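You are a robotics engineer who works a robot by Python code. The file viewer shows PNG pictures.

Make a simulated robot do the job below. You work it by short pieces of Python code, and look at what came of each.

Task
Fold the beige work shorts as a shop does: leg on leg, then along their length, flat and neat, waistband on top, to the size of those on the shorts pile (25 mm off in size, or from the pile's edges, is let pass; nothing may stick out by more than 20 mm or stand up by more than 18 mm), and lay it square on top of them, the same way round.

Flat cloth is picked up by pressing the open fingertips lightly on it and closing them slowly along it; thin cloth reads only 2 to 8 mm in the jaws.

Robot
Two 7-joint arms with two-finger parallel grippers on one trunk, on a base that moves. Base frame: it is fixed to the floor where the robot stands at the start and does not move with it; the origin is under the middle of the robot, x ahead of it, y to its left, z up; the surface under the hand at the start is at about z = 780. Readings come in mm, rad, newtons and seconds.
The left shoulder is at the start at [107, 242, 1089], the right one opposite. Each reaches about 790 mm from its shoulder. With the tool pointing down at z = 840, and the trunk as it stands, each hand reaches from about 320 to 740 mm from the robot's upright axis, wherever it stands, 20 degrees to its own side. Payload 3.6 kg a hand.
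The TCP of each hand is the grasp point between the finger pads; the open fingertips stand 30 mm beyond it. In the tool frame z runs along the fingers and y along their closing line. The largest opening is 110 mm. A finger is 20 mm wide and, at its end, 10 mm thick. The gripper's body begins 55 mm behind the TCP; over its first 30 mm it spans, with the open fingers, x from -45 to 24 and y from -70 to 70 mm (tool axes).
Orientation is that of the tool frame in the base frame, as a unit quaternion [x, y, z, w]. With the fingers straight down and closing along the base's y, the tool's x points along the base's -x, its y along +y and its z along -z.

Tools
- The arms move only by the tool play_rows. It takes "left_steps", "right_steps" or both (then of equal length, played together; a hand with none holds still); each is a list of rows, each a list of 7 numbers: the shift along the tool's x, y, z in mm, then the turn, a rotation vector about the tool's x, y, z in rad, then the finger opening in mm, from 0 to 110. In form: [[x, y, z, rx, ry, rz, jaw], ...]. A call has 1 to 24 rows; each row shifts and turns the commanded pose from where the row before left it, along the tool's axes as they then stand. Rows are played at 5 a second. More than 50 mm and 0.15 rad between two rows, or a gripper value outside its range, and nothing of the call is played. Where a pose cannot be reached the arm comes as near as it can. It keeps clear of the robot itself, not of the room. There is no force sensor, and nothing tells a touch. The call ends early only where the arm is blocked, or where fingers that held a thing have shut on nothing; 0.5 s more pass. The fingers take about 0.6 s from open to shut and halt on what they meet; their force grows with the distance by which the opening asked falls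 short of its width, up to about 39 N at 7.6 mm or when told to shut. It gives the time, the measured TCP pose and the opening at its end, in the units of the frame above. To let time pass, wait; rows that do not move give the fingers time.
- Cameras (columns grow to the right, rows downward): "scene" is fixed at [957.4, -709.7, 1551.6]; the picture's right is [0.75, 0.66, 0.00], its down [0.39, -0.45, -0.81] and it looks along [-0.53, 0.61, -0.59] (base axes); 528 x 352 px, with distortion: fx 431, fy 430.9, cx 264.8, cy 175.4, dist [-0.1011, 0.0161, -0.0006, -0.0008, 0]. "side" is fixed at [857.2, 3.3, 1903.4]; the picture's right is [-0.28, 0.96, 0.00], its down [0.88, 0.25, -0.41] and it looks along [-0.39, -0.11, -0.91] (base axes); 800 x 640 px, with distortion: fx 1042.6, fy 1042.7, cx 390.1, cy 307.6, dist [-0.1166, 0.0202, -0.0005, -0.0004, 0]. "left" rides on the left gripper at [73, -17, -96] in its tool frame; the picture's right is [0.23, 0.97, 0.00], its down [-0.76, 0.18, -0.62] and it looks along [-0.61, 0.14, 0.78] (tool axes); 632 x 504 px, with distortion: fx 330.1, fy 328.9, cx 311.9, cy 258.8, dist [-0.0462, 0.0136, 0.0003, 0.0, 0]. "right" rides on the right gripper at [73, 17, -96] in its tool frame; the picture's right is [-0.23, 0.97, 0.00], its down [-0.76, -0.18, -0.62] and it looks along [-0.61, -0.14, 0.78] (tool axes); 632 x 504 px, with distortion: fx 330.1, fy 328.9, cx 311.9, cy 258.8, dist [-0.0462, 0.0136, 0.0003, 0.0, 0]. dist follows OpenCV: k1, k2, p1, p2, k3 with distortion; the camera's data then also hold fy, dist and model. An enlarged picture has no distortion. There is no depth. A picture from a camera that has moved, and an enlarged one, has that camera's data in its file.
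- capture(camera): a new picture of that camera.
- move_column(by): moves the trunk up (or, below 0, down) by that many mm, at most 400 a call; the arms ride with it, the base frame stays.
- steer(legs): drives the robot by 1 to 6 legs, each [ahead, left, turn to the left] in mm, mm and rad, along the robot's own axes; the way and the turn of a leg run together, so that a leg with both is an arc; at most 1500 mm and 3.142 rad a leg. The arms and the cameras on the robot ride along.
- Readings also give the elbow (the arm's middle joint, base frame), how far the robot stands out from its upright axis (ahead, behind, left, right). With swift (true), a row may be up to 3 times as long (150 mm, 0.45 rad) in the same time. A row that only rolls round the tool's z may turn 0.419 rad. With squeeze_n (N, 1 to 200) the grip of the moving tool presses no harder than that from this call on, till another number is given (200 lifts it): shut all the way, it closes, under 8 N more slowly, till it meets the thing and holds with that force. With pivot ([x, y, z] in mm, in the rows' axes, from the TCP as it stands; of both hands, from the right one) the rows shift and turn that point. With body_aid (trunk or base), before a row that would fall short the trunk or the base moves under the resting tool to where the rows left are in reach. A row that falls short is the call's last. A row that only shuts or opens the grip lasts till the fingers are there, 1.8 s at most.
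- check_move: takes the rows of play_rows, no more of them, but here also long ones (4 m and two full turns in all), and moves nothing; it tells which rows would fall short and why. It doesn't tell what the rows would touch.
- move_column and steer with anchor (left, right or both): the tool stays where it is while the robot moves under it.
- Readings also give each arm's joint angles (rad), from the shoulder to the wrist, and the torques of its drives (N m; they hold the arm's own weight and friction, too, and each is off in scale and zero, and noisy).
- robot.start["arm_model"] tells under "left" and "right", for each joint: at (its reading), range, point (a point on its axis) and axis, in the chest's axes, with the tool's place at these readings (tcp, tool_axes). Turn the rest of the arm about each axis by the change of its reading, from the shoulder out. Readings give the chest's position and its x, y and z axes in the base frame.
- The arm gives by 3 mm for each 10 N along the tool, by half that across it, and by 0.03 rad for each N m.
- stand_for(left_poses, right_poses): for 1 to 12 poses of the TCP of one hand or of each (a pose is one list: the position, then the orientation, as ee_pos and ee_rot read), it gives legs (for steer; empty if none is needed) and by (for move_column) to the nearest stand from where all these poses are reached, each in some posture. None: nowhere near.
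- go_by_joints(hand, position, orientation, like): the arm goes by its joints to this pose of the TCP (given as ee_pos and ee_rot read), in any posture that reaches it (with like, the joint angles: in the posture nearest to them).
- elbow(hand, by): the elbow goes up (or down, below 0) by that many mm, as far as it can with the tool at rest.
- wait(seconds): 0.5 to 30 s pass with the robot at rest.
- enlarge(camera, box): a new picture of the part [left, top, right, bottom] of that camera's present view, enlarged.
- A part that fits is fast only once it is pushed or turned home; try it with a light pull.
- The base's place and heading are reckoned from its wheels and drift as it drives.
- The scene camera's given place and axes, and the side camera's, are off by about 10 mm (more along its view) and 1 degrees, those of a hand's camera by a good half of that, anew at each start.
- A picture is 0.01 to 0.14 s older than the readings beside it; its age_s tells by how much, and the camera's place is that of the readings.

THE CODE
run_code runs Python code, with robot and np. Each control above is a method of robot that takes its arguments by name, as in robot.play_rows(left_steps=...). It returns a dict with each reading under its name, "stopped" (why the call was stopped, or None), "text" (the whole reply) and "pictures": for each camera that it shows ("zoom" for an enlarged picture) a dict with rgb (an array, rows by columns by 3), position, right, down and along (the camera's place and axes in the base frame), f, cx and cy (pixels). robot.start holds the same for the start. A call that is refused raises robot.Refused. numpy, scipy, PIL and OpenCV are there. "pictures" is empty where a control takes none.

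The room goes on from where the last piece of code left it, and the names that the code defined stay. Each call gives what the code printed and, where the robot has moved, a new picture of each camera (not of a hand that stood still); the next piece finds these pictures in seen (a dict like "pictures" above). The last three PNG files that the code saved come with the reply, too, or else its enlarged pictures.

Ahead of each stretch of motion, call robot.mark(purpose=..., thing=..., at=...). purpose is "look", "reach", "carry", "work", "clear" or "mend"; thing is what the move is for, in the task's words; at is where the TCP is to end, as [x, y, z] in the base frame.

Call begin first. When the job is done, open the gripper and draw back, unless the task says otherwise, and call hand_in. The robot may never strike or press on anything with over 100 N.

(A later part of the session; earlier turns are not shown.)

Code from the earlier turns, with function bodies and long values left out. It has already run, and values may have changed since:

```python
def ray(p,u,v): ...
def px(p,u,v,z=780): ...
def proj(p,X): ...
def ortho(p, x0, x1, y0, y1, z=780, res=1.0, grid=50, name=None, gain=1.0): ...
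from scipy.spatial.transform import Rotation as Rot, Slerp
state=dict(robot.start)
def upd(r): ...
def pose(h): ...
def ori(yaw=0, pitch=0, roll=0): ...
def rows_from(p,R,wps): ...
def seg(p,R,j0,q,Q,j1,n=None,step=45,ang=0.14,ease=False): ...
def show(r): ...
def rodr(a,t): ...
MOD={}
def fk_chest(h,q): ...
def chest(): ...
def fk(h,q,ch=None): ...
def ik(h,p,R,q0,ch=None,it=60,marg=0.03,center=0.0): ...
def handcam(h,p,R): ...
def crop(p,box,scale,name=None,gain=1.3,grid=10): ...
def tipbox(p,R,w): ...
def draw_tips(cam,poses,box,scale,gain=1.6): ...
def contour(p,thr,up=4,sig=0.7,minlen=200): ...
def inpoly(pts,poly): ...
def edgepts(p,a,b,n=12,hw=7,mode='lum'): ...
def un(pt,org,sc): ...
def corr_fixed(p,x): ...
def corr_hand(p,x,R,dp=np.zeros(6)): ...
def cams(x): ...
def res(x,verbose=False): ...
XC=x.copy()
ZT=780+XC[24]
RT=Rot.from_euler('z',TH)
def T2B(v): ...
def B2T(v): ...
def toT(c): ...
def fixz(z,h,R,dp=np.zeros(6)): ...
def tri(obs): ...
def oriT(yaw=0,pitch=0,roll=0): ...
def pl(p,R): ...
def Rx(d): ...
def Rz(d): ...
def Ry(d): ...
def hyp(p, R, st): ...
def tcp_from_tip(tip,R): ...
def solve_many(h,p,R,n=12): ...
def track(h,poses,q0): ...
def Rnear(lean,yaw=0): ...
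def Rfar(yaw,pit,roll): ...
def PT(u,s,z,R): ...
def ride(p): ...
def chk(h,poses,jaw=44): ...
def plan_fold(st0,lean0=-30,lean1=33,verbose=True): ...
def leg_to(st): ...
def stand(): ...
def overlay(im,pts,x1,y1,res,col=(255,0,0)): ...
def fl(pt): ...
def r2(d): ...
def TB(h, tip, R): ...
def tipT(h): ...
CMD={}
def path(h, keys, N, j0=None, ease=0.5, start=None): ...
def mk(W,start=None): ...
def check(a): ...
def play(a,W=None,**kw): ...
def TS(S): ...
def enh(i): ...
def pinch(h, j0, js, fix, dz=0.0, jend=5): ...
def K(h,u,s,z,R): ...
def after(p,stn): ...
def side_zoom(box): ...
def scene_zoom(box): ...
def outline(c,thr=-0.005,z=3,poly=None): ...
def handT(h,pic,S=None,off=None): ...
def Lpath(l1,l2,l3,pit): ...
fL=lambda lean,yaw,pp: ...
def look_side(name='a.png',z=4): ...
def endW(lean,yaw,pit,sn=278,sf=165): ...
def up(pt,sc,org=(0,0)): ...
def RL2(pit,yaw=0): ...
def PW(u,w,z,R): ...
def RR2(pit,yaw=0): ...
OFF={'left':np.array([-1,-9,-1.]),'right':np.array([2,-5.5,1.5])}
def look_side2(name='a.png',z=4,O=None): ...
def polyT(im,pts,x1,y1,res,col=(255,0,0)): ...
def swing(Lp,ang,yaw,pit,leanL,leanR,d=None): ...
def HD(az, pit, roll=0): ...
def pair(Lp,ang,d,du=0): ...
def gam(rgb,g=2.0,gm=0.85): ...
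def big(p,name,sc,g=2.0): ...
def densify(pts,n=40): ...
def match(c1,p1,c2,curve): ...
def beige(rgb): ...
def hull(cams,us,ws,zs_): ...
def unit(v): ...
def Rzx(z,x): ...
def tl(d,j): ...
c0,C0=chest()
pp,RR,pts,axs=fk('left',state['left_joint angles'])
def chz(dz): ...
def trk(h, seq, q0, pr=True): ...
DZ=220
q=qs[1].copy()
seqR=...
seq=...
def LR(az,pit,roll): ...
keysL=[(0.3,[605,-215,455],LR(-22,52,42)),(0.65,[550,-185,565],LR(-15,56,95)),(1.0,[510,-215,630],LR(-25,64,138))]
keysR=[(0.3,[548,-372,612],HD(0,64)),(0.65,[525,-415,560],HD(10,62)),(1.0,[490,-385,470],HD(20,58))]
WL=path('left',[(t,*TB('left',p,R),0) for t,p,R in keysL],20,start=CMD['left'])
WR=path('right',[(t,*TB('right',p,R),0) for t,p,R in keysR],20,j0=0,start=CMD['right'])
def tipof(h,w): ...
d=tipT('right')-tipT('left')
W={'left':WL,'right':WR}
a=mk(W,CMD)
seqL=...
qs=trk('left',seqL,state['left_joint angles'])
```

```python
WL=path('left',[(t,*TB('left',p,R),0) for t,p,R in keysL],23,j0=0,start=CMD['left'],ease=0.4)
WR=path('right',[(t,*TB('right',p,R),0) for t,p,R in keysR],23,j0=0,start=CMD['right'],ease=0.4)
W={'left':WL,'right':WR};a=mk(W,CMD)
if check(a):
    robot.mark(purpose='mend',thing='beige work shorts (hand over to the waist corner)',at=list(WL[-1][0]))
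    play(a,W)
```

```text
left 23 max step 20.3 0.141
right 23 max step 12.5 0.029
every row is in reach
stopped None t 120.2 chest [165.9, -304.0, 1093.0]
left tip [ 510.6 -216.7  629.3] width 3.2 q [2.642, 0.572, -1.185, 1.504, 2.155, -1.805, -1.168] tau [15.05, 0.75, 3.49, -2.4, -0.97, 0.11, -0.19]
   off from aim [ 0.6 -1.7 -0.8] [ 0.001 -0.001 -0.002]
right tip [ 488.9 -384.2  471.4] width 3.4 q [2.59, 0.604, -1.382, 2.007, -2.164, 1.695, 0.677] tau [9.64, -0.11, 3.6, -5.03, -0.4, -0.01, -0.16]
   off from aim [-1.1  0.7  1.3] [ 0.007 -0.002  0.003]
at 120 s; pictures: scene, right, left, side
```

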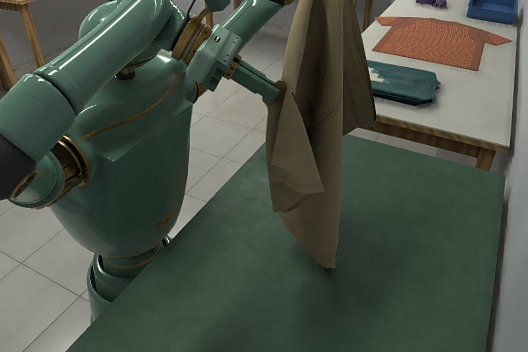

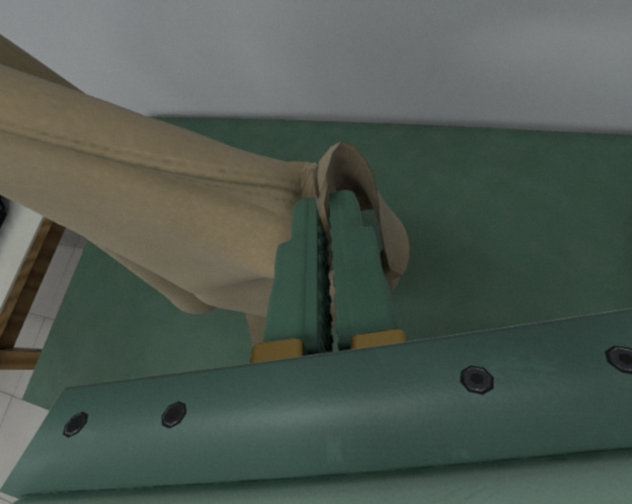

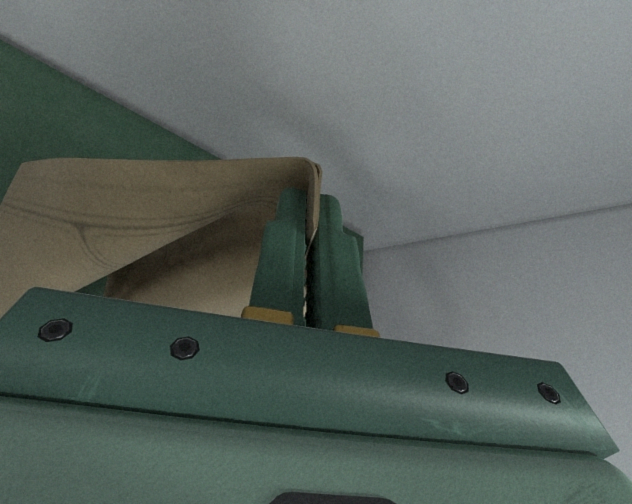

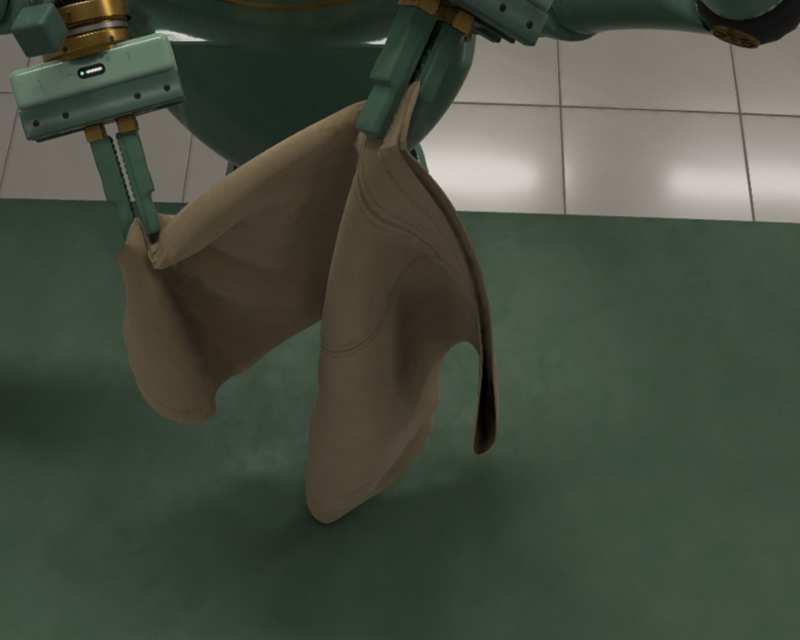

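```python
pR,RR_=CMD['right']
tipR0=tipof('right',CMD['right']);fR=(RT.inv()*RR_).apply([0,0,1])
WR=[(pR,RR_,20),(pR+RR_.apply([0,0,-6]),RR_,42),(pR+RR_.apply([0,0,-24]),RR_,50)]
WR+=path('right',[(0.3,*TB('right',[455,-470,470],HD(35,64)),50),(0.65,*TB('right',[490,-570,385],HD(62,76)),50),(1,*TB('right',[530,-585,300],HD(85,88)),50)],17,j0=50,start=WR[-1][:2],ease=0.3)
WL=[(*CMD['left'],0)]*3+path('left',[(0.5,*TB('left',[485,-228,660],LR(-44,74,164)),0),(1,*TB('left',[450,-240,675],HD(-70,82)),0)],17,j0=0,start=CMD['left'],ease=0.8)
W={'left':WL,'right':WR};a=mk(W,CMD)
if check(a):
    robot.mark(purpose='mend',thing='beige work shorts (other waist corner)',at=list(WR[-1][0]))
    play(a,W)
```

```text
left 20 max step 5.2 0.11
right 20 max step 31.6 0.107
every row is in reach
stopped None t 129.3 chest [165.4, -303.9, 1094.1]
left tip [ 450.3 -240.9  676. ] width 3.2 q [2.217, 0.55, -0.578, 1.47, 2.344, -1.553, -2.555] tau [16.79, -1.74, 2.41, 0.22, -0.14, 1.17, -0.08]
   off from aim [ 0.4 -0.9  0.9] [-0.003  0.001 -0.003]
right tip [ 530.1 -585.3  300.8] width 49.7 q [1.548, 1.251, -1.216, 1.555, -0.564, 1.422, -1.866] tau [12.63, 3.39, 7.16, -0.1, 0.8, 0.05, -0.04]
   off from aim [ 0.1 -0.3  0.7] [ 0.004 -0.004  0.001]
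at 129 s; pictures: scene, right, left, side
```

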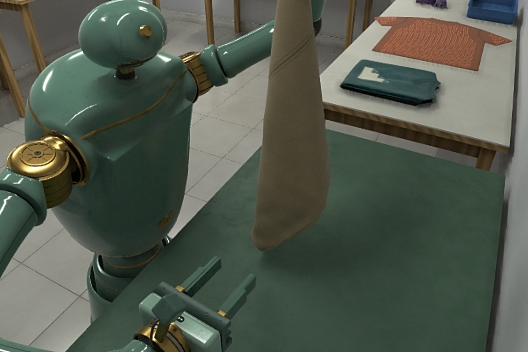

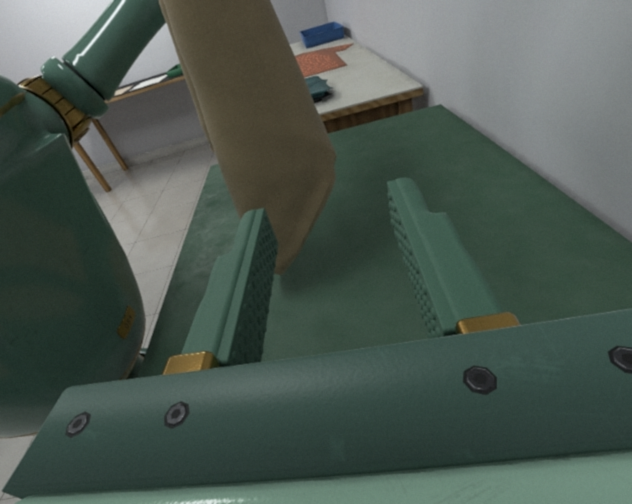

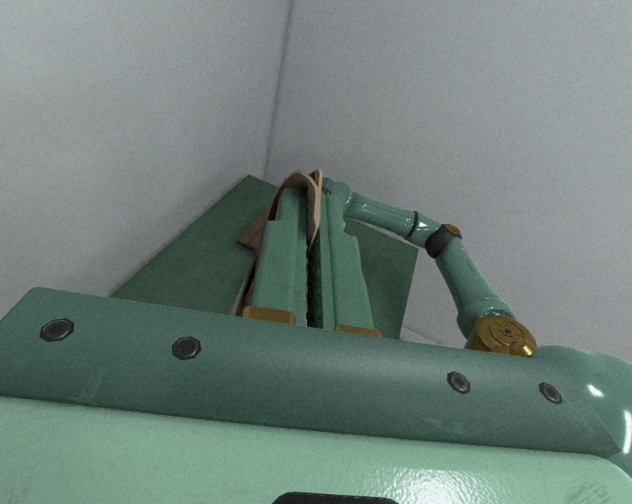

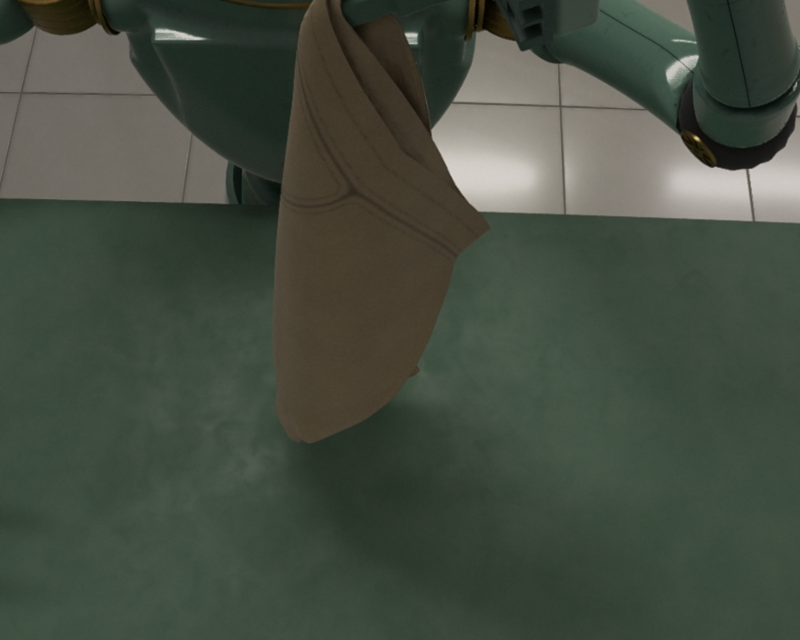

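```python
sT=toT(corr_fixed(robot.capture(camera='side')['pictures']['side'],XC[0:6]));lT=handT('left',robot.capture(camera='left')['pictures']['left'])
cT=toT(corr_fixed(robot.capture(camera='scene')['pictures']['scene'],XC[6:12]))
X,e=tri([(sT,(490,228)),(lT,(237,241))]);print('B',(X-[0,0,ZT]).round(),e)
X,e=tri([(sT,(305,442)),(cT,(262,251))]);print('low',(X-[0,0,ZT]).round(),e)
q0=state['left_joint angles']
for dz in(0,100):
  for tip,R,nm in [([500,-200,660],LR(-10,50,255),'a'),([480,-220,660],LR(-20,55,255),'b'),([500,-200,650],LR(0,50,270),'c'),([480,-200,650],LR(-15,45,250),'d')]:
    mid=Slerp([0,1],Rot.concatenate([HD(-70,82),R]))(0.5)
    print(nm,dz,'x',R.apply([1,0,0]).round(2));trk('left',[('mid',(np.array(tip)+[450,-240,675])/2,mid,dz),('end',tip,R,dz)],q0)
    if dz==0: print(chk('left',[TB('left',(np.array(tip)+[450,-240,675])/2,mid),TB('left',tip,R)],0))
```

```text
B [ 517. -195.  629.] [np.float64(100.5), np.float64(120.4)]
low [ 466. -315.   17.] [np.float64(34.6), np.float64(16.7)]
a 0 x [-0.   -0.98  0.2 ]
mid      [ 2.48  0.34 -0.62  1.13  2.44 -2.36 -2.54] err 0 0.0 worst 0 0.0 elbow [326.  -5. 510.] wrist [351. -90. 785.]
end      [ 2.68  0.25 -0.97  1.03  2.43 -2.63 -2.74] err 0 0.0 worst 0 0.0 elbow [292. -38. 552.] wrist [ 333. -180.  800.]
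every row is in reach
b 0 x [-0.19 -0.96  0.21]
mid      [ 2.42  0.34 -0.54  1.22  2.39 -2.3  -2.59] err 0 0.0 worst 0 0.0 elbow [336.  -3. 497.] wrist [344. -88. 773.]
end      [ 2.58  0.29 -0.8   1.22  2.38 -2.57 -2.79] err 0 0.0 worst 0 0.0 elbow [308. -24. 534.] wrist [ 310. -167.  785.]
every row is in reach
c 0 x [ 0. -1.  0.]
mid      [ 2.51  0.32 -0.66  1.09  2.49 -2.44 -2.56] err 0 0.0 worst 0 0.0 elbow [320. -11. 518.] wrist [ 350. -102.  791.]
end      [ 2.72  0.24 -1.1   1.07  2.47 -2.67 -2.81] err 0 0.0 worst 0 0.0 elbow [284. -43. 558.] wrist [ 330. -209.  790.]
every row is in reach
d 0 x [-0.01 -0.97  0.24]
mid      [ 2.47  0.36 -0.62  1.14  2.51 -2.36 -2.5 ] err 0 0.0 worst 0 0.0 elbow [325.   1. 508.] wrist [351. -85. 783.]
end      [ 2.73  0.29 -1.06  1.03  2.63 -2.63 -2.68] err 0 0.0 worst 0 0.0 elbow [280. -26. 557.] wrist [ 329. -169.  805.]
every row is in reach
a 100 x [-0.   -0.98  0.2 ]
mid      [ 2.2   0.53 -0.62  1.64  2.38 -2.15 -2.47] err 0 0.0 worst 0 0.0 elbow [352.  51. 532.] wrist [351. -90. 785.]
end      [ 2.5   0.48 -1.04  1.58  2.41 -2.43 -2.58] err 0 0.0 worst 0 0.0 elbow [317.  29. 601.] wrist [ 333. -180.  800.]
b 100 x [-0.19 -0.96  0.21]
mid      [ 2.13  0.51 -0.54  1.71  2.33 -2.11 -2.53] err 0 0.0 worst 0 0.0 elbow [360.  48. 518.] wrist [344. -88. 773.]
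end      [ 2.39  0.48 -0.86  1.72  2.34 -2.38 -2.66] err 0 0.0 worst 0 0.0 elbow [334.  33. 578.] wrist [ 310. -167.  785.]
c 100 x [ 0. -1.  0.]
mid      [ 2.24  0.51 -0.66  1.62  2.43 -2.23 -2.49] err 0 0.0 worst 0 0.0 elbow [350.  46. 542.] wrist [ 350. -102.  791.]
end      [ 2.57  0.45 -1.17  1.6   2.44 -2.48 -2.64] err 0 0.0 worst 0 0.0 elbow [308.  20. 615.] wrist [ 330. -209.  790.]
d 100 x [-0.01 -0.97  0.24]
mid      [ 2.19  0.54 -0.61  1.65  2.43 -2.15 -2.45] err 0 0.0 worst 0 0.0 elbow [351.  55. 529.] wrist [351. -85. 783.]
end      [ 2.52  0.51 -1.06  1.59  2.54 -2.42 -2.54] err 0 0.0 worst 0 0.0 elbow [310.  38. 603.] wrist [ 329. -169.  805.]
at 134 s; pictures: scene, side
```

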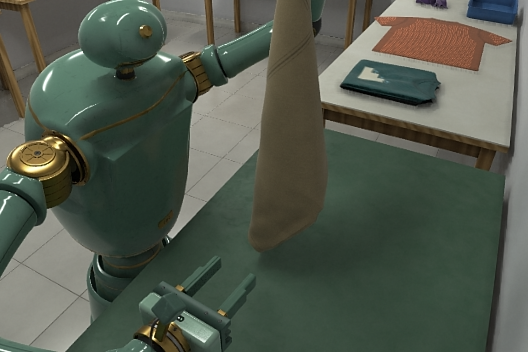

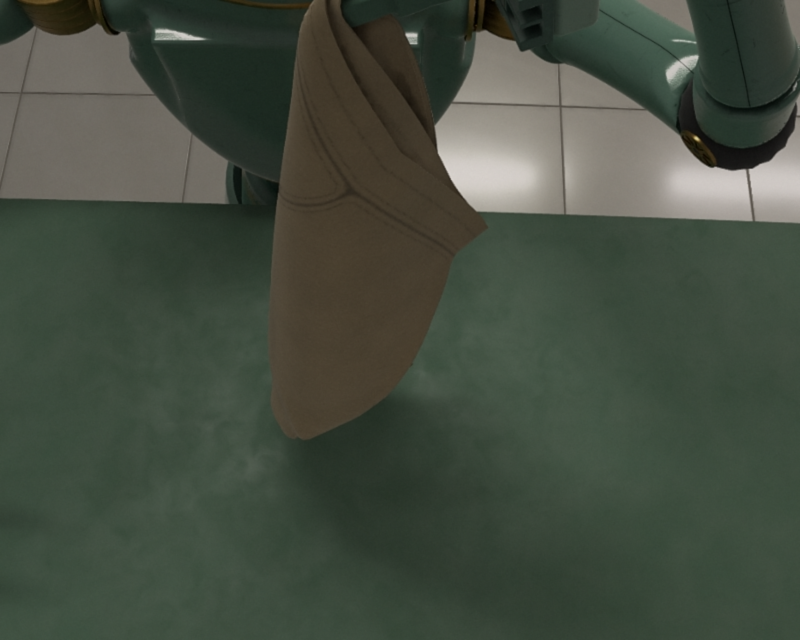

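```python
Re=LR(-3,52,268);tipE=np.array([485,-205,668.])
W={'left':path('left',[(1,*TB('left',tipE,Re),0)],18,j0=0,start=CMD['left'],ease=0.8)}
a=mk(W,CMD)
if check(a):
    robot.mark(purpose='mend',thing='beige work shorts (turn the other waist corner to the right hand)',at=list(W['left'][-1][0]))
    play(a,W)
```

```text
left 18 max step 2.0 0.121
every row is in reach
stopped None t 140.1 chest [165.8, -304.1, 1093.4]
left tip [ 484.9 -206.4  668.9] width 3.2 q [2.758, 0.229, -1.068, 1.037, 2.463, -2.648, -2.836] tau [14.37, 1.23, 1.95, -0.61, -0.5, -0.41, -0.22]
   off from aim [-0.1 -1.4  0.9] [ 0.002  0.002 -0.001]
at 140 s; pictures: scene, left, side
```

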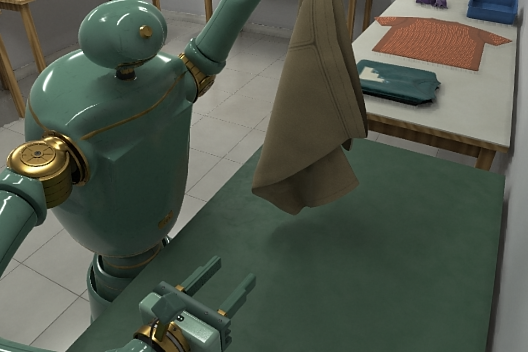

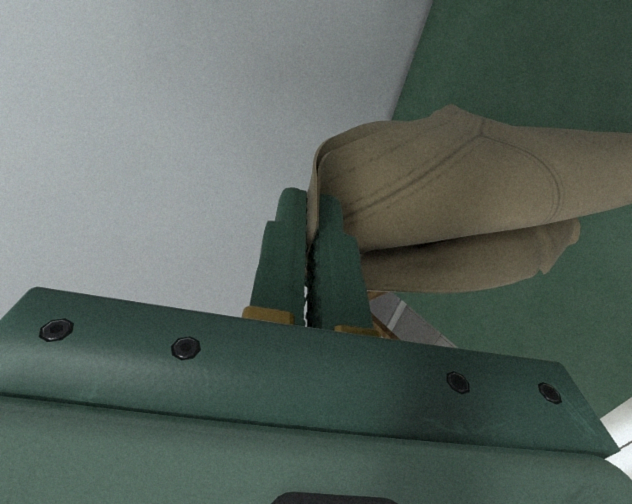

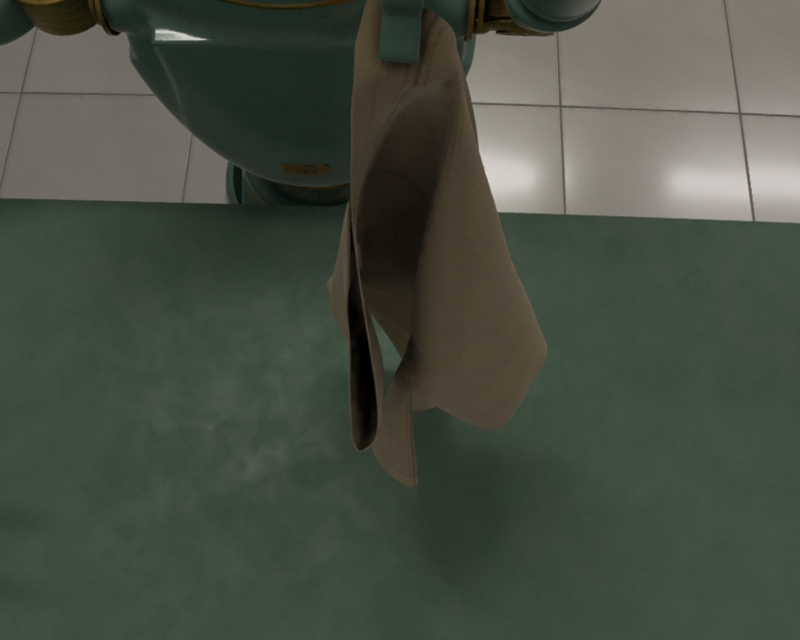

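```python
zs16=side_zoom([280,250,560,500]);big(zs16,'a.png',1.3,1.8)
zc16=scene_zoom([240,40,420,220]);big(zc16,'b.png',2.0,1.6)
r16=handT('right',robot.capture(camera='right')['pictures']['right']);big(r16,'c.png',1.5,1.6)
print(zs16['rgb'].shape,zc16['rgb'].shape)
```

```text
(640, 800, 3) (354, 528, 3)
at 145 s; pictures: a.png, b.png, c.png
```

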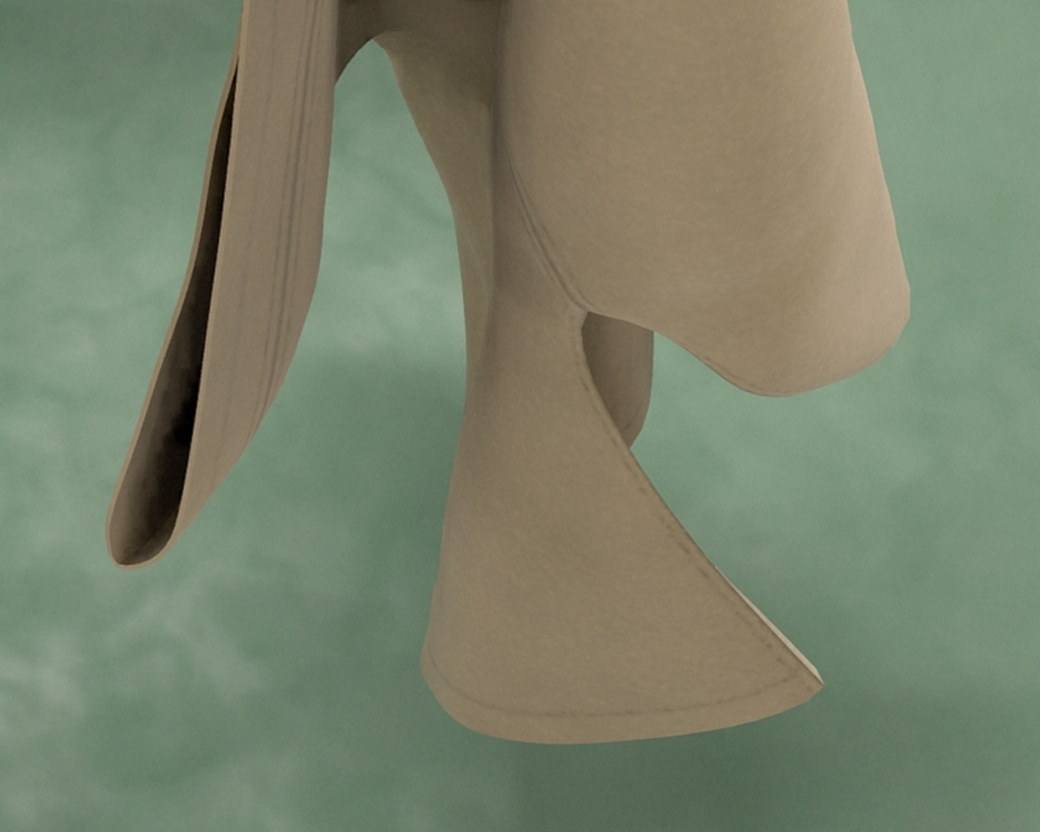

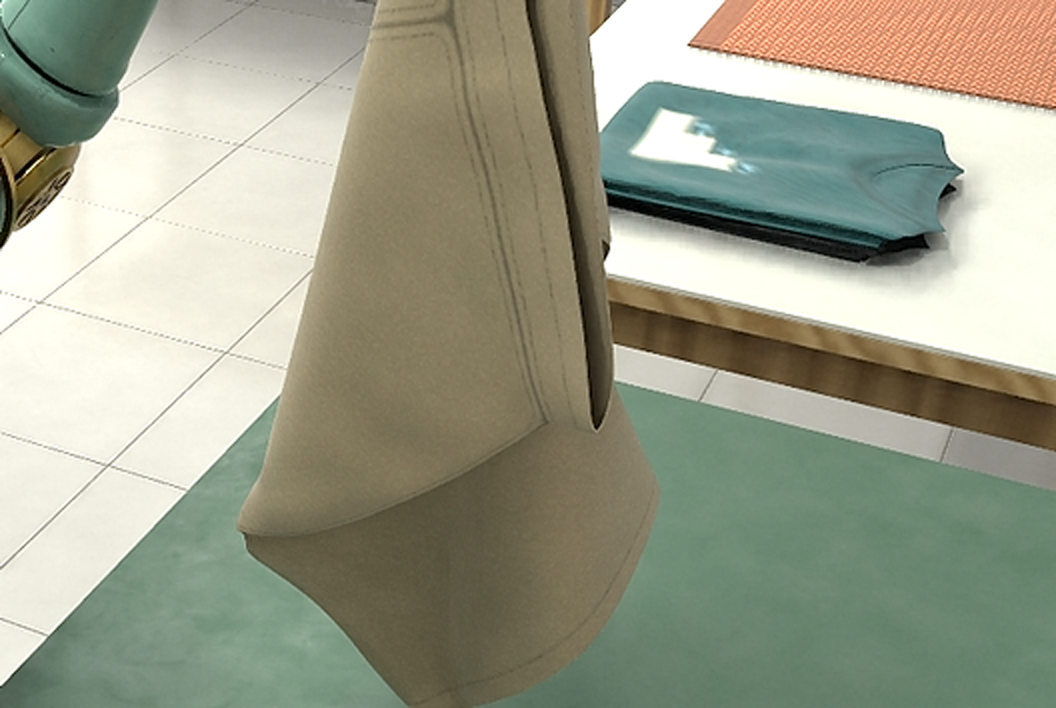

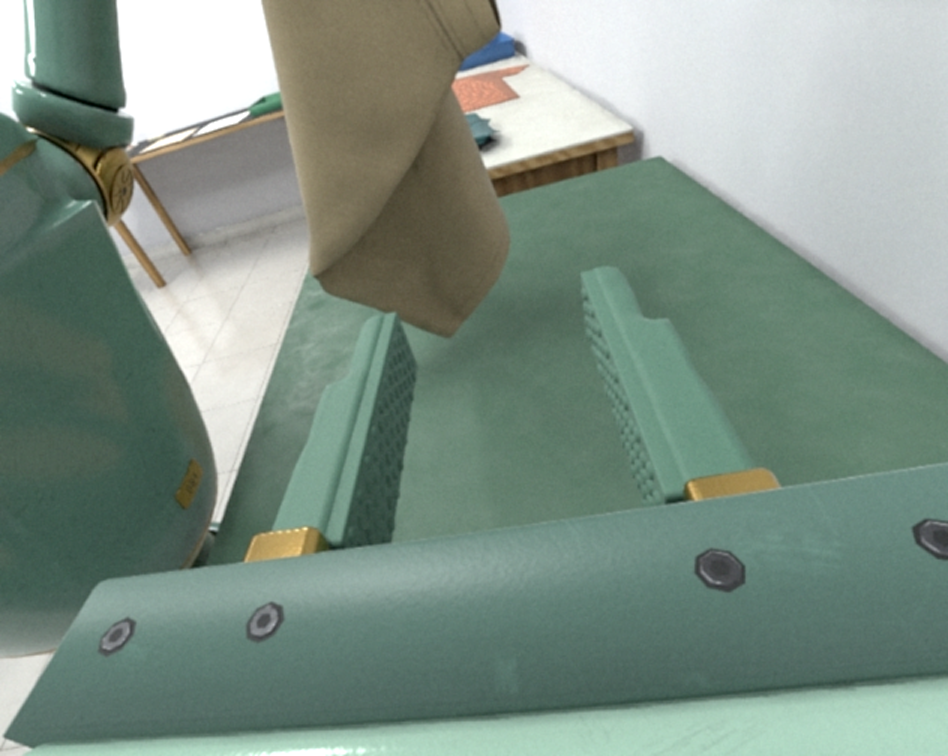

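```python
for nm,obs in [('B',[(zs16,up((130,566),1.3)),(zc16,up((597,430),2.0)),(r16,up((500,30),1.5))]),('B sr',[(zs16,up((130,566),1.3)),(r16,up((500,30),1.5))]),('seam',[(zc16,up((548,422),2.0)),(r16,up((465,58),1.5))]),('B cr',[(zc16,up((597,430),2.0)),(r16,up((500,30),1.5))])]:
    X,e=tri(obs);print(nm,(X-[0,0,ZT]).round(),e)
E=densify([up(p,1.3) for p in [(108,530),(130,450),(180,290),(210,150),(240,20)]],15)
for p in [(578,330),(560,230),(540,130),(528,20)]:
    e,X,q=match(zc16,up(p,2.0),zs16,E);print('front edge',p,(X-[0,0,ZT]).round(),round(e,1),(q*1.3).round())
zs17=side_zoom([280,250,560,500]);big(zs17,'a.png',1.3,1.8)
print(np.abs(zs17['rgb'].astype(int)-zs16['rgb']).mean())
```

```text
B [ 585. -281.  341.] [np.float64(4.6), np.float64(5.8), np.float64(4.2)]
B sr [ 583. -280.  344.] [np.float64(3.8), np.float64(1.1)]
seam [ 558. -272.  330.] [np.float64(4.7), np.float64(4.1)]
B cr [ 586. -284.  342.] [np.float64(5.1), np.float64(4.5)]
front edge (578, 330) [ 573. -278.  384.] 0.4 [127. 461.]
front edge (560, 230) [ 555. -267.  425.] 2.1 [170. 322.]
front edge (540, 130) [ 539. -258.  466.] 1.4 [204. 178.]
front edge (528, 20) [ 526. -250.  510.] 1.2 [238.  29.]
2.8601575520833333
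at 149 s; pictures: a.png
```

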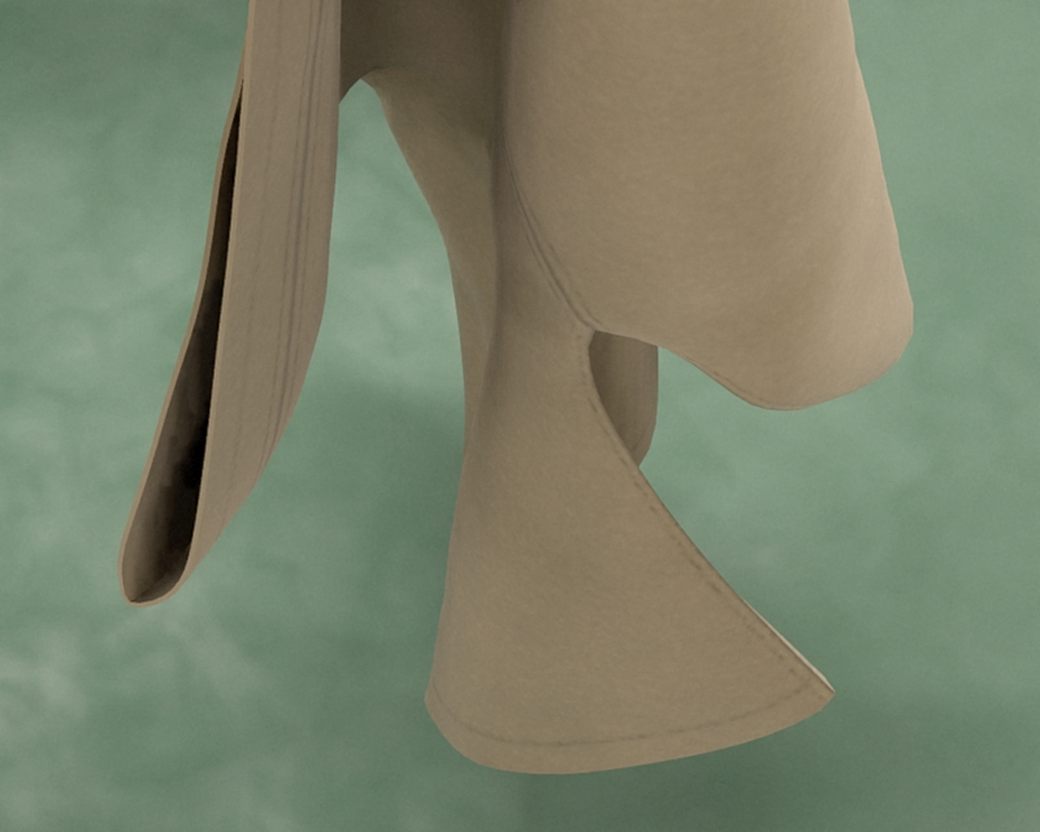

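```python
import itertools
def trq(h,seq,q0):
    q=np.array(q0,float);a,b,_,_=fk(h,q);prev=(a,Rot.from_matrix(b));worst=0
    for tip,R in seq:
        p,Rb=TB(h,tip,R)
        for a,b,_ in seg(prev[0],prev[1],0,p,Rb,0,step=60,ang=0.2):
            q,e1,e2,pts=ik(h,a,b,q,center=0.1,it=20);worst=max(worst,e1+300*e2)
        prev=(p,Rb)
    rng=MOD[h]['rng'];return q,worst,np.minimum(q-rng[:,0],rng[:,1]-q).min(),B2T(pts[3])-[0,0,ZT],B2T(pts[5])-[0,0,ZT]
dB=np.array([100,-75,-327.])
for psi,u,w in itertools.product([0,-15,-30],[400,440],[-280,-360]):
    tip=np.array([u,w,668.]);q,wo,mg,el,wr=trq('left',[(tip,Rz(psi)*Re)],state['left_joint angles'])
    B=tip+Rz(psi).apply(dB);s='psi %d L(%d,%d) err %.0f marg %.2f q2 %.2f q7 %.2f | B %s'%(psi,u,w,wo,mg,q[1],q[6],B.round())
    print(s)
    if wo>3: continue
    for el_ in(35,60):
        R=HD(152+psi,90+el_);f=R.apply([0,0,1]);g=B+30*f
        q,wo,mg,el,wr=trq('right',[(g-80*f+[0,-40,0],HD(120+psi/2,90+el_*0.7)),(g,R)],state['right_joint angles'])
        print('     elev',el_,'err %.0f marg %.2f'%(wo,mg),q.round(2),el.round(),wr.round())
```

```text
psi 0 L(400,-280) err 0 marg 0.03 q2 0.13 q7 -2.55 | B [ 500. -355.  341.]
     elev 35 err 0 marg 0.56 [ 1.46  0.16 -1.08  0.98 -0.68  2.26 -2.05] [ 403. -599.  210.] [ 639. -434.  234.]
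     elev 60 err 0 marg 0.56 [ 1.23  0.16 -0.98  1.22 -0.25  1.88 -1.85] [ 374. -600.  146.] [ 586. -405.  178.]
psi 0 L(400,-360) err 0 marg 0.03 q2 -0.16 q7 -2.55 | B [ 500. -435.  341.]
     elev 35 err 0 marg 0.52 [ 1.41  0.34 -1.01  1.1  -0.69  2.35 -2.02] [ 390. -657.  201.] [ 639. -514.  234.]
     elev 60 err 0 marg 0.76 [ 1.19  0.36 -0.94  1.35 -0.2   1.92 -1.81] [ 360. -662.  143.] [ 586. -485.  178.]
psi 0 L(440,-280) err 0 marg 0.10 q2 0.09 q7 -2.70 | B [ 540. -355.  341.]
     elev 35 err 0 marg 0.05 [ 1.57 -0.03 -1.05  0.51 -1.11  2.81 -2.42] [ 411. -542.  243.] [ 679. -434.  234.]
     elev 60 err 0 marg 0.46 [ 1.31  0.06 -0.95  0.93 -0.36  2.07 -1.87] [ 388. -569.  169.] [ 626. -405.  178.]
psi 0 L(440,-360) err 0 marg 0.09 q2 -0.21 q7 -2.77 | B [ 540. -435.  341.]
     elev 35 err 0 marg 0.11 [ 1.48  0.18 -0.93  0.73 -1.07  2.76 -2.26] [ 406. -608.  221.] [ 679. -514.  234.]
     elev 60 err 0 marg 0.65 [ 1.26  0.25 -0.9   1.09 -0.31  2.07 -1.79] [ 377. -631.  158.] [ 626. -485.  178.]
psi -15 L(400,-280) err 0 marg 0.15 q2 0.20 q7 -2.78 | B [ 477. -378.  341.]
     elev 35 err 0 marg 0.82 [ 1.36  0.42 -1.06  1.38 -0.42  1.76 -1.95] [ 378. -679.  189.] [ 593. -490.  234.]
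     elev 60 err 0 marg 0.73 [ 1.13  0.33 -0.96  1.5  -0.12  1.59 -1.98] [ 352. -655.  128.] [ 549. -449.  178.]
psi -15 L(400,-360) err 0 marg 0.14 q2 -0.05 q7 -2.78 | B [ 477. -458.  341.]
     elev 35 err 0 marg 0.94 [ 1.33  0.59 -1.02  1.42 -0.43  1.92 -1.96] [ 355. -730.  193.] [ 593. -570.  234.]
     elev 60 err 0 marg 0.93 [ 1.11  0.54 -0.93  1.58 -0.08  1.7  -1.97] [ 331. -716.  138.] [ 549. -529.  178.]
psi -15 L(440,-280) err 0 marg 0.14 q2 0.15 q7 -2.87 | B [ 517. -378.  341.]
     elev 35 err 0 marg 0.72 [ 1.42  0.32 -1.05  1.12 -0.52  1.95 -1.99] [ 393. -648.  202.] [ 633. -490.  234.]
     elev 60 err 0 marg 0.66 [ 1.2   0.26 -0.94  1.28 -0.19  1.72 -1.96] [ 367. -632.  143.] [ 589. -449.  178.]
psi -15 L(440,-360) err 0 marg 0.10 q2 -0.11 q7 -2.90 | B [ 517. -458.  341.]
     elev 35 err 0 marg 0.77 [ 1.39  0.48 -1.01  1.17 -0.55  2.09 -2.  ] [ 375. -698.  202.] [ 633. -570.  234.]
     elev 60 err 0 marg 0.85 [ 1.18  0.45 -0.92  1.37 -0.15  1.81 -1.93] [ 351. -690.  146.] [ 589. -529.  178.]
psi -30 L(400,-280) err 0 marg 0.06 q2 0.21 q7 -2.94 | B [ 449. -395.  341.]
     elev 35 err 0 marg 0.79 [ 1.29  0.65 -1.07  1.72 -0.2   1.36 -2.  ] [ 342. -744.  186.] [ 534. -533.  234.]
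     elev 60 err 0 marg 0.75 [ 1.01  0.47 -0.9   1.76 -0.02  1.32 -2.13] [ 319. -696.  110.] [ 501. -481.  178.]
psi -30 L(400,-360) err 0 marg 0.05 q2 -0.03 q7 -2.95 | B [ 449. -475.  341.]
     elev 35 err 0 marg 0.79 [ 1.28  0.84 -1.06  1.72 -0.2   1.57 -2.04] [ 309. -792.  203.] [ 534. -613.  234.]
     elev 60 err 0 marg 0.70 [ 1.    0.69 -0.88  1.81  0.04  1.48 -2.15] [ 294. -758.  134.] [ 501. -561.  178.]
psi -30 L(440,-280) err 0 marg 0.03 q2 0.13 q7 -2.97 | B [ 489. -395.  341.]
     elev 35 err 0 marg 0.97 [ 1.33  0.57 -1.07  1.52 -0.27  1.49 -1.99] [ 359. -722.  190.] [ 574. -533.  234.]
     elev 60 err 0 marg 0.80 [ 1.07  0.4  -0.89  1.58 -0.07  1.42 -2.09] [ 337. -678.  120.] [ 541. -481.  178.]
psi -30 L(440,-360) err 0 marg 0.03 q2 -0.14 q7 -2.97 | B [ 489. -475.  341.]
     elev 35 err 0 marg 0.98 [ 1.32  0.74 -1.05  1.52 -0.28  1.68 -2.02] [ 331. -768.  202.] [ 574. -613.  234.]
     elev 60 err 0 marg 0.88 [ 1.06  0.61 -0.87  1.63 -0.02  1.55 -2.09] [ 315. -737.  136.] [ 541. -561.  178.]
at 149 s; pictures: none, as the robot has not moved
```

```python
psi=-12;tipL=np.array([435,-290,668.]);RLh=Rz(psi)*Re
B=tipL+Rz(psi).apply(dB);Rg=HD(152+psi,146);fg=Rg.apply([0,0,1]);xg=Rg.apply([1,0,0])
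Mc=B-16*xg;pre=Mc-75*fg+12*xg
print(B.round(),pre.round())
N=20
W={'left':path('left',[(1,*TB('left',tipL,RLh),0)],N,j0=0,start=CMD['left'],ease=1.0),
   'right':path('right',[(0.5,*TB('right',[565,-520,285],HD(112,116)),54),(1,*TB('right',pre,Rg),56)],N,j0=50,start=CMD['right'],ease=0.5)}
a=mk(W,CMD)
if check(a):
    robot.mark(purpose='mend',thing='beige work shorts (other waist corner)',at=list(TB('right',Mc+30*fg,Rg)[0]))
    play(a,W)
```

```text
[ 517. -384.  341.] [ 547. -409.  277.]
left 20 max step 7.4 0.016
right 20 max step 15.0 0.088
every row is in reach
stopped None t 157.7 chest [165.7, -304.3, 1093.9]
left tip [ 435.4 -292.1  668.6] width 3.2 q [2.784, 0.12, -0.979, 1.063, 2.503, -2.566, -2.852] tau [11.6, 4.8, 2.38, -0.75, -0.61, -0.26, -0.24]
   off from aim [ 0.4 -2.   0.6] [ 0.    -0.    -0.003]
right tip [ 546.6 -409.7  277. ] width 55.6 q [1.323, 0.185, -1.208, 0.717, -0.548, 2.532, -2.384] tau [19.06, -0.19, 3.78, 2.21, 0.55, 0.16, -0.03]
   off from aim [-0.1 -0.8  0.5] [-0.002 -0.004 -0.002]
at 158 s; pictures: scene, right, left, side
```

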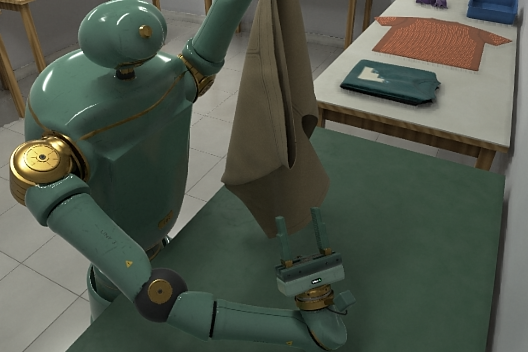

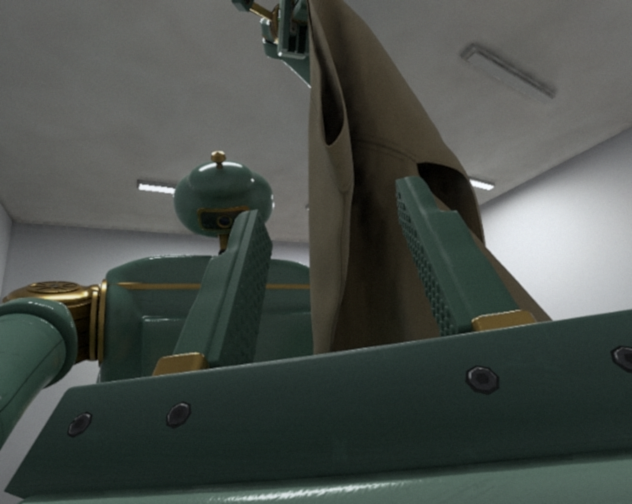

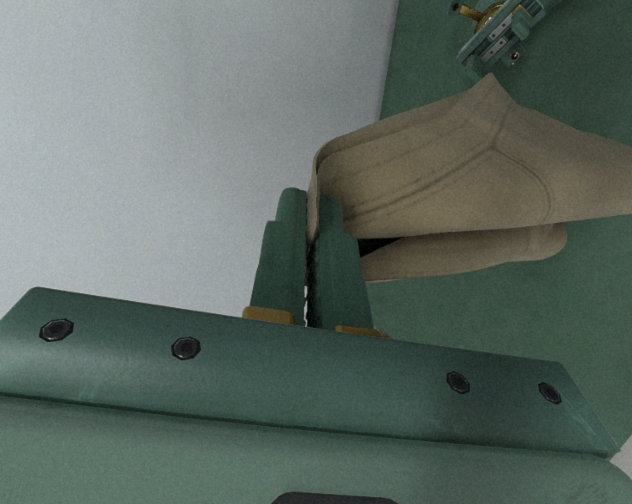

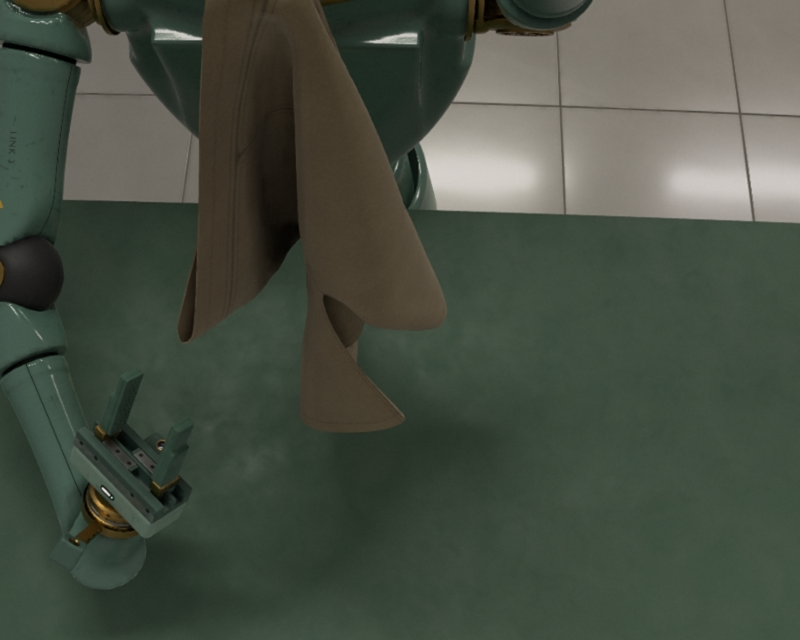

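```python
zs18=side_zoom([90,270,270,440]);big(zs18,'a.png',1.2,1.8)
zr18=handT('right',robot.enlarge(camera='right',box=[230,70,430,270])['pictures']['zoom']);big(zr18,'b.png',1.5,1.7)
zc18=scene_zoom([240,120,360,240]);big(zc18,'c.png',2.0,1.6)
```

```text
at 158 s; pictures: a.png, b.png, c.png
```

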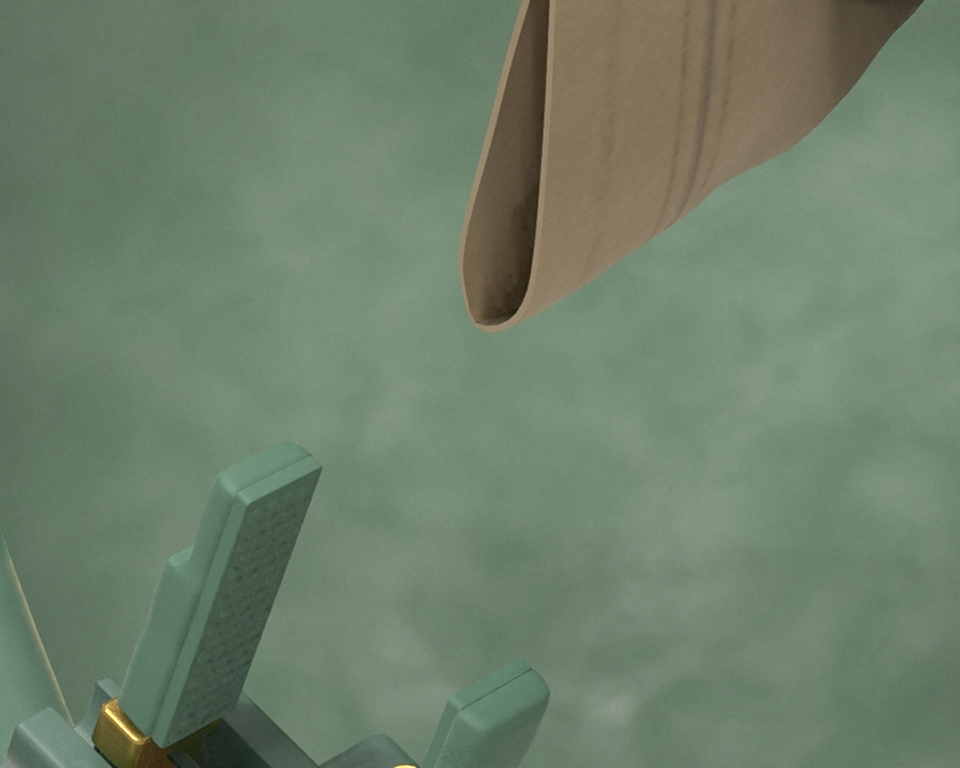

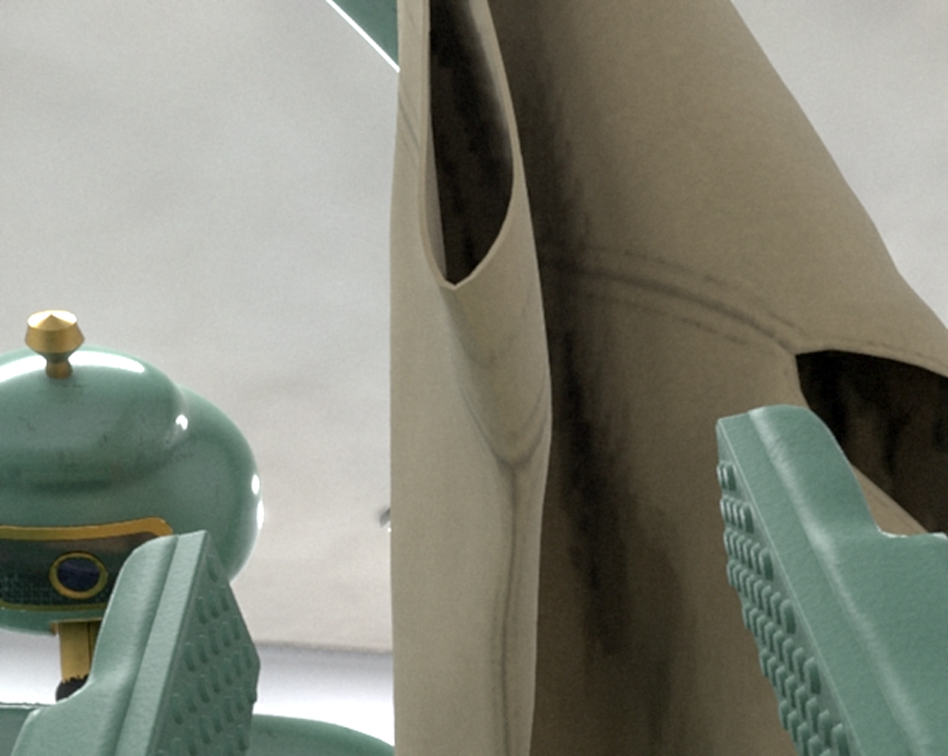

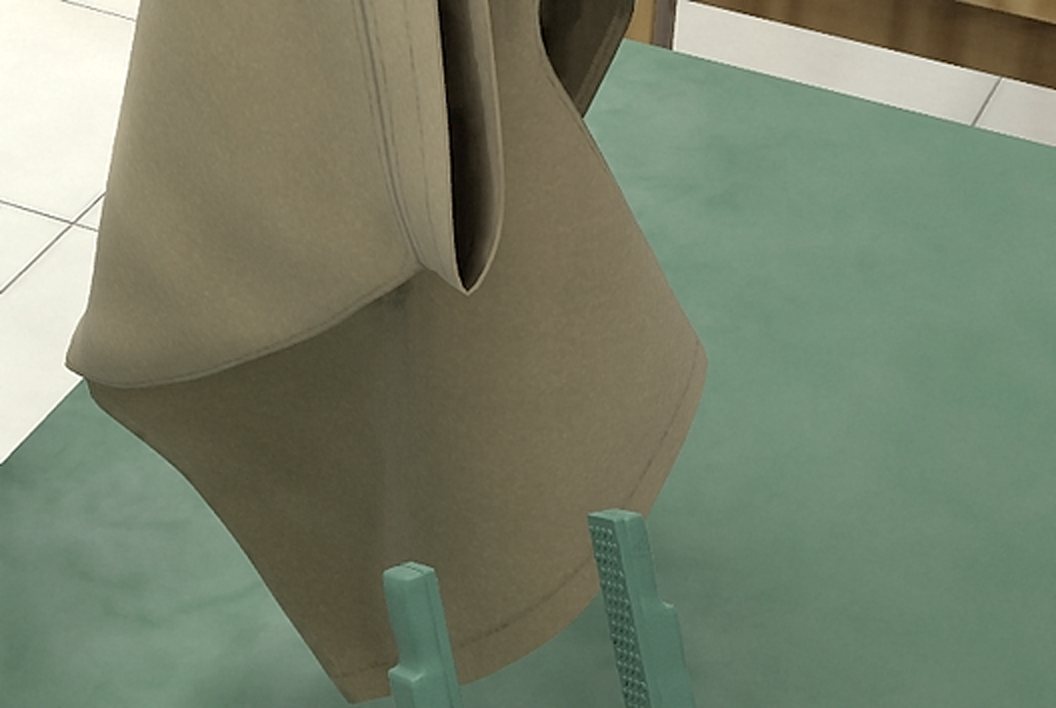

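```python
tp=tipT('right');Rr=RT.inv()*pose('right')[1]
def rep(nm,obs):
    X,e=tri(obs);X=X-[0,0,ZT];print(nm,X.round(),[float(x) for x in e],'tool',Rr.inv().apply(X-tp).round());return X
Bt=rep('B',[(zs18,up((476,326),1.2)),(zr18,up((455,288),1.5)),(zc18,up((468,293),2.0))])
Bs=rep('seam',[(zs18,up((665,230),1.2)),(zr18,up((515,466),1.5)),(zc18,up((422,266),2.0))])
rep('tipN',[(zs18,up((247,500),1.2)),(zr18,up((205,532),1.5)),(zc18,up((435,570),2.0))])
rep('tipF',[(zs18,up((450,700),1.2)),(zr18,up((717,418),1.5)),(zc18,up((612,517),2.0))])
E=densify([up(p,1.2) for p in [(462,260),(480,180),(500,90),(522,0)]],15)
for p in [(455,230),(448,130),(440,20)]:
    e,X,q=match(zc18,up(p,2.0),zs18,E);X=X-[0,0,ZT];print('front edge',X.round(),round(e,1),Rr.inv().apply(X-tp).round())
```

```text
B [ 521. -387.  337.] [4.0, 6.2, 2.4] tool [ 5.  1. 69.]
seam [ 494. -360.  323.] [13.5, 11.7, 5.6] tool [-34.   5.  79.]
tipN [ 536. -439.  281.] [6.5, 14.6, 3.8] tool [ 11. -29.  -3.]
tipF [ 573. -396.  280.] [2.7, 9.5, 2.4] tool [12. 27. -4.]
front edge [ 515. -386.  356.] 0.6 [12. -3. 87.]
front edge [ 508. -378.  382.] 1.0 [ 18.  -1. 115.]
front edge [ 501. -370.  411.] 1.1 [ 25.   1. 145.]
at 158 s; pictures: none, as the robot has not moved
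```

```python
Rg2=Rr*Rot.from_rotvec([0,0.12,0])
tipG=tp+Rr.apply([-6.5,2.5,108]);f2=Rg2.apply([0,0,1])
WR=path('right',[(0.55,*TB('right',tipG-48*f2,Rg2),50),(1,*TB('right',tipG,Rg2),40)],6,j0=56,start=CMD['right'],ease=0.5)
WR+=[(*WR[-1][:2],j) for j in(26,16,8,0)]
W={'right':WR};a=mk(W,CMD)
if check(a):
    play(a,W)
    zs19=side_zoom([90,250,270,420]);big(zs19,'a.png',1.2,1.8)
    zr=robot.enlarge(camera='right',box=[230,110,430,310])['pictures']['zoom'];big(zr,'b.png',1.5,1.7)
```

```text
right 10 max step 23.3 0.043
every row is in reach
stopped None t 161.2 chest [165.7, -304.1, 1093.9]
right tip [ 497.1 -365.   363.5] width 3.2 q [1.356, 0.332, -1.278, 1.321, 0.049, 1.857, -2.206] tau [17.32, -0.33, 6.0, 2.15, 0.42, 0.19, -0.09]
   off from aim [-0.5  0.   0.9] [-0.002 -0.002 -0.001]
at 162 s; pictures: scene, right, side, a.png, b.png
```

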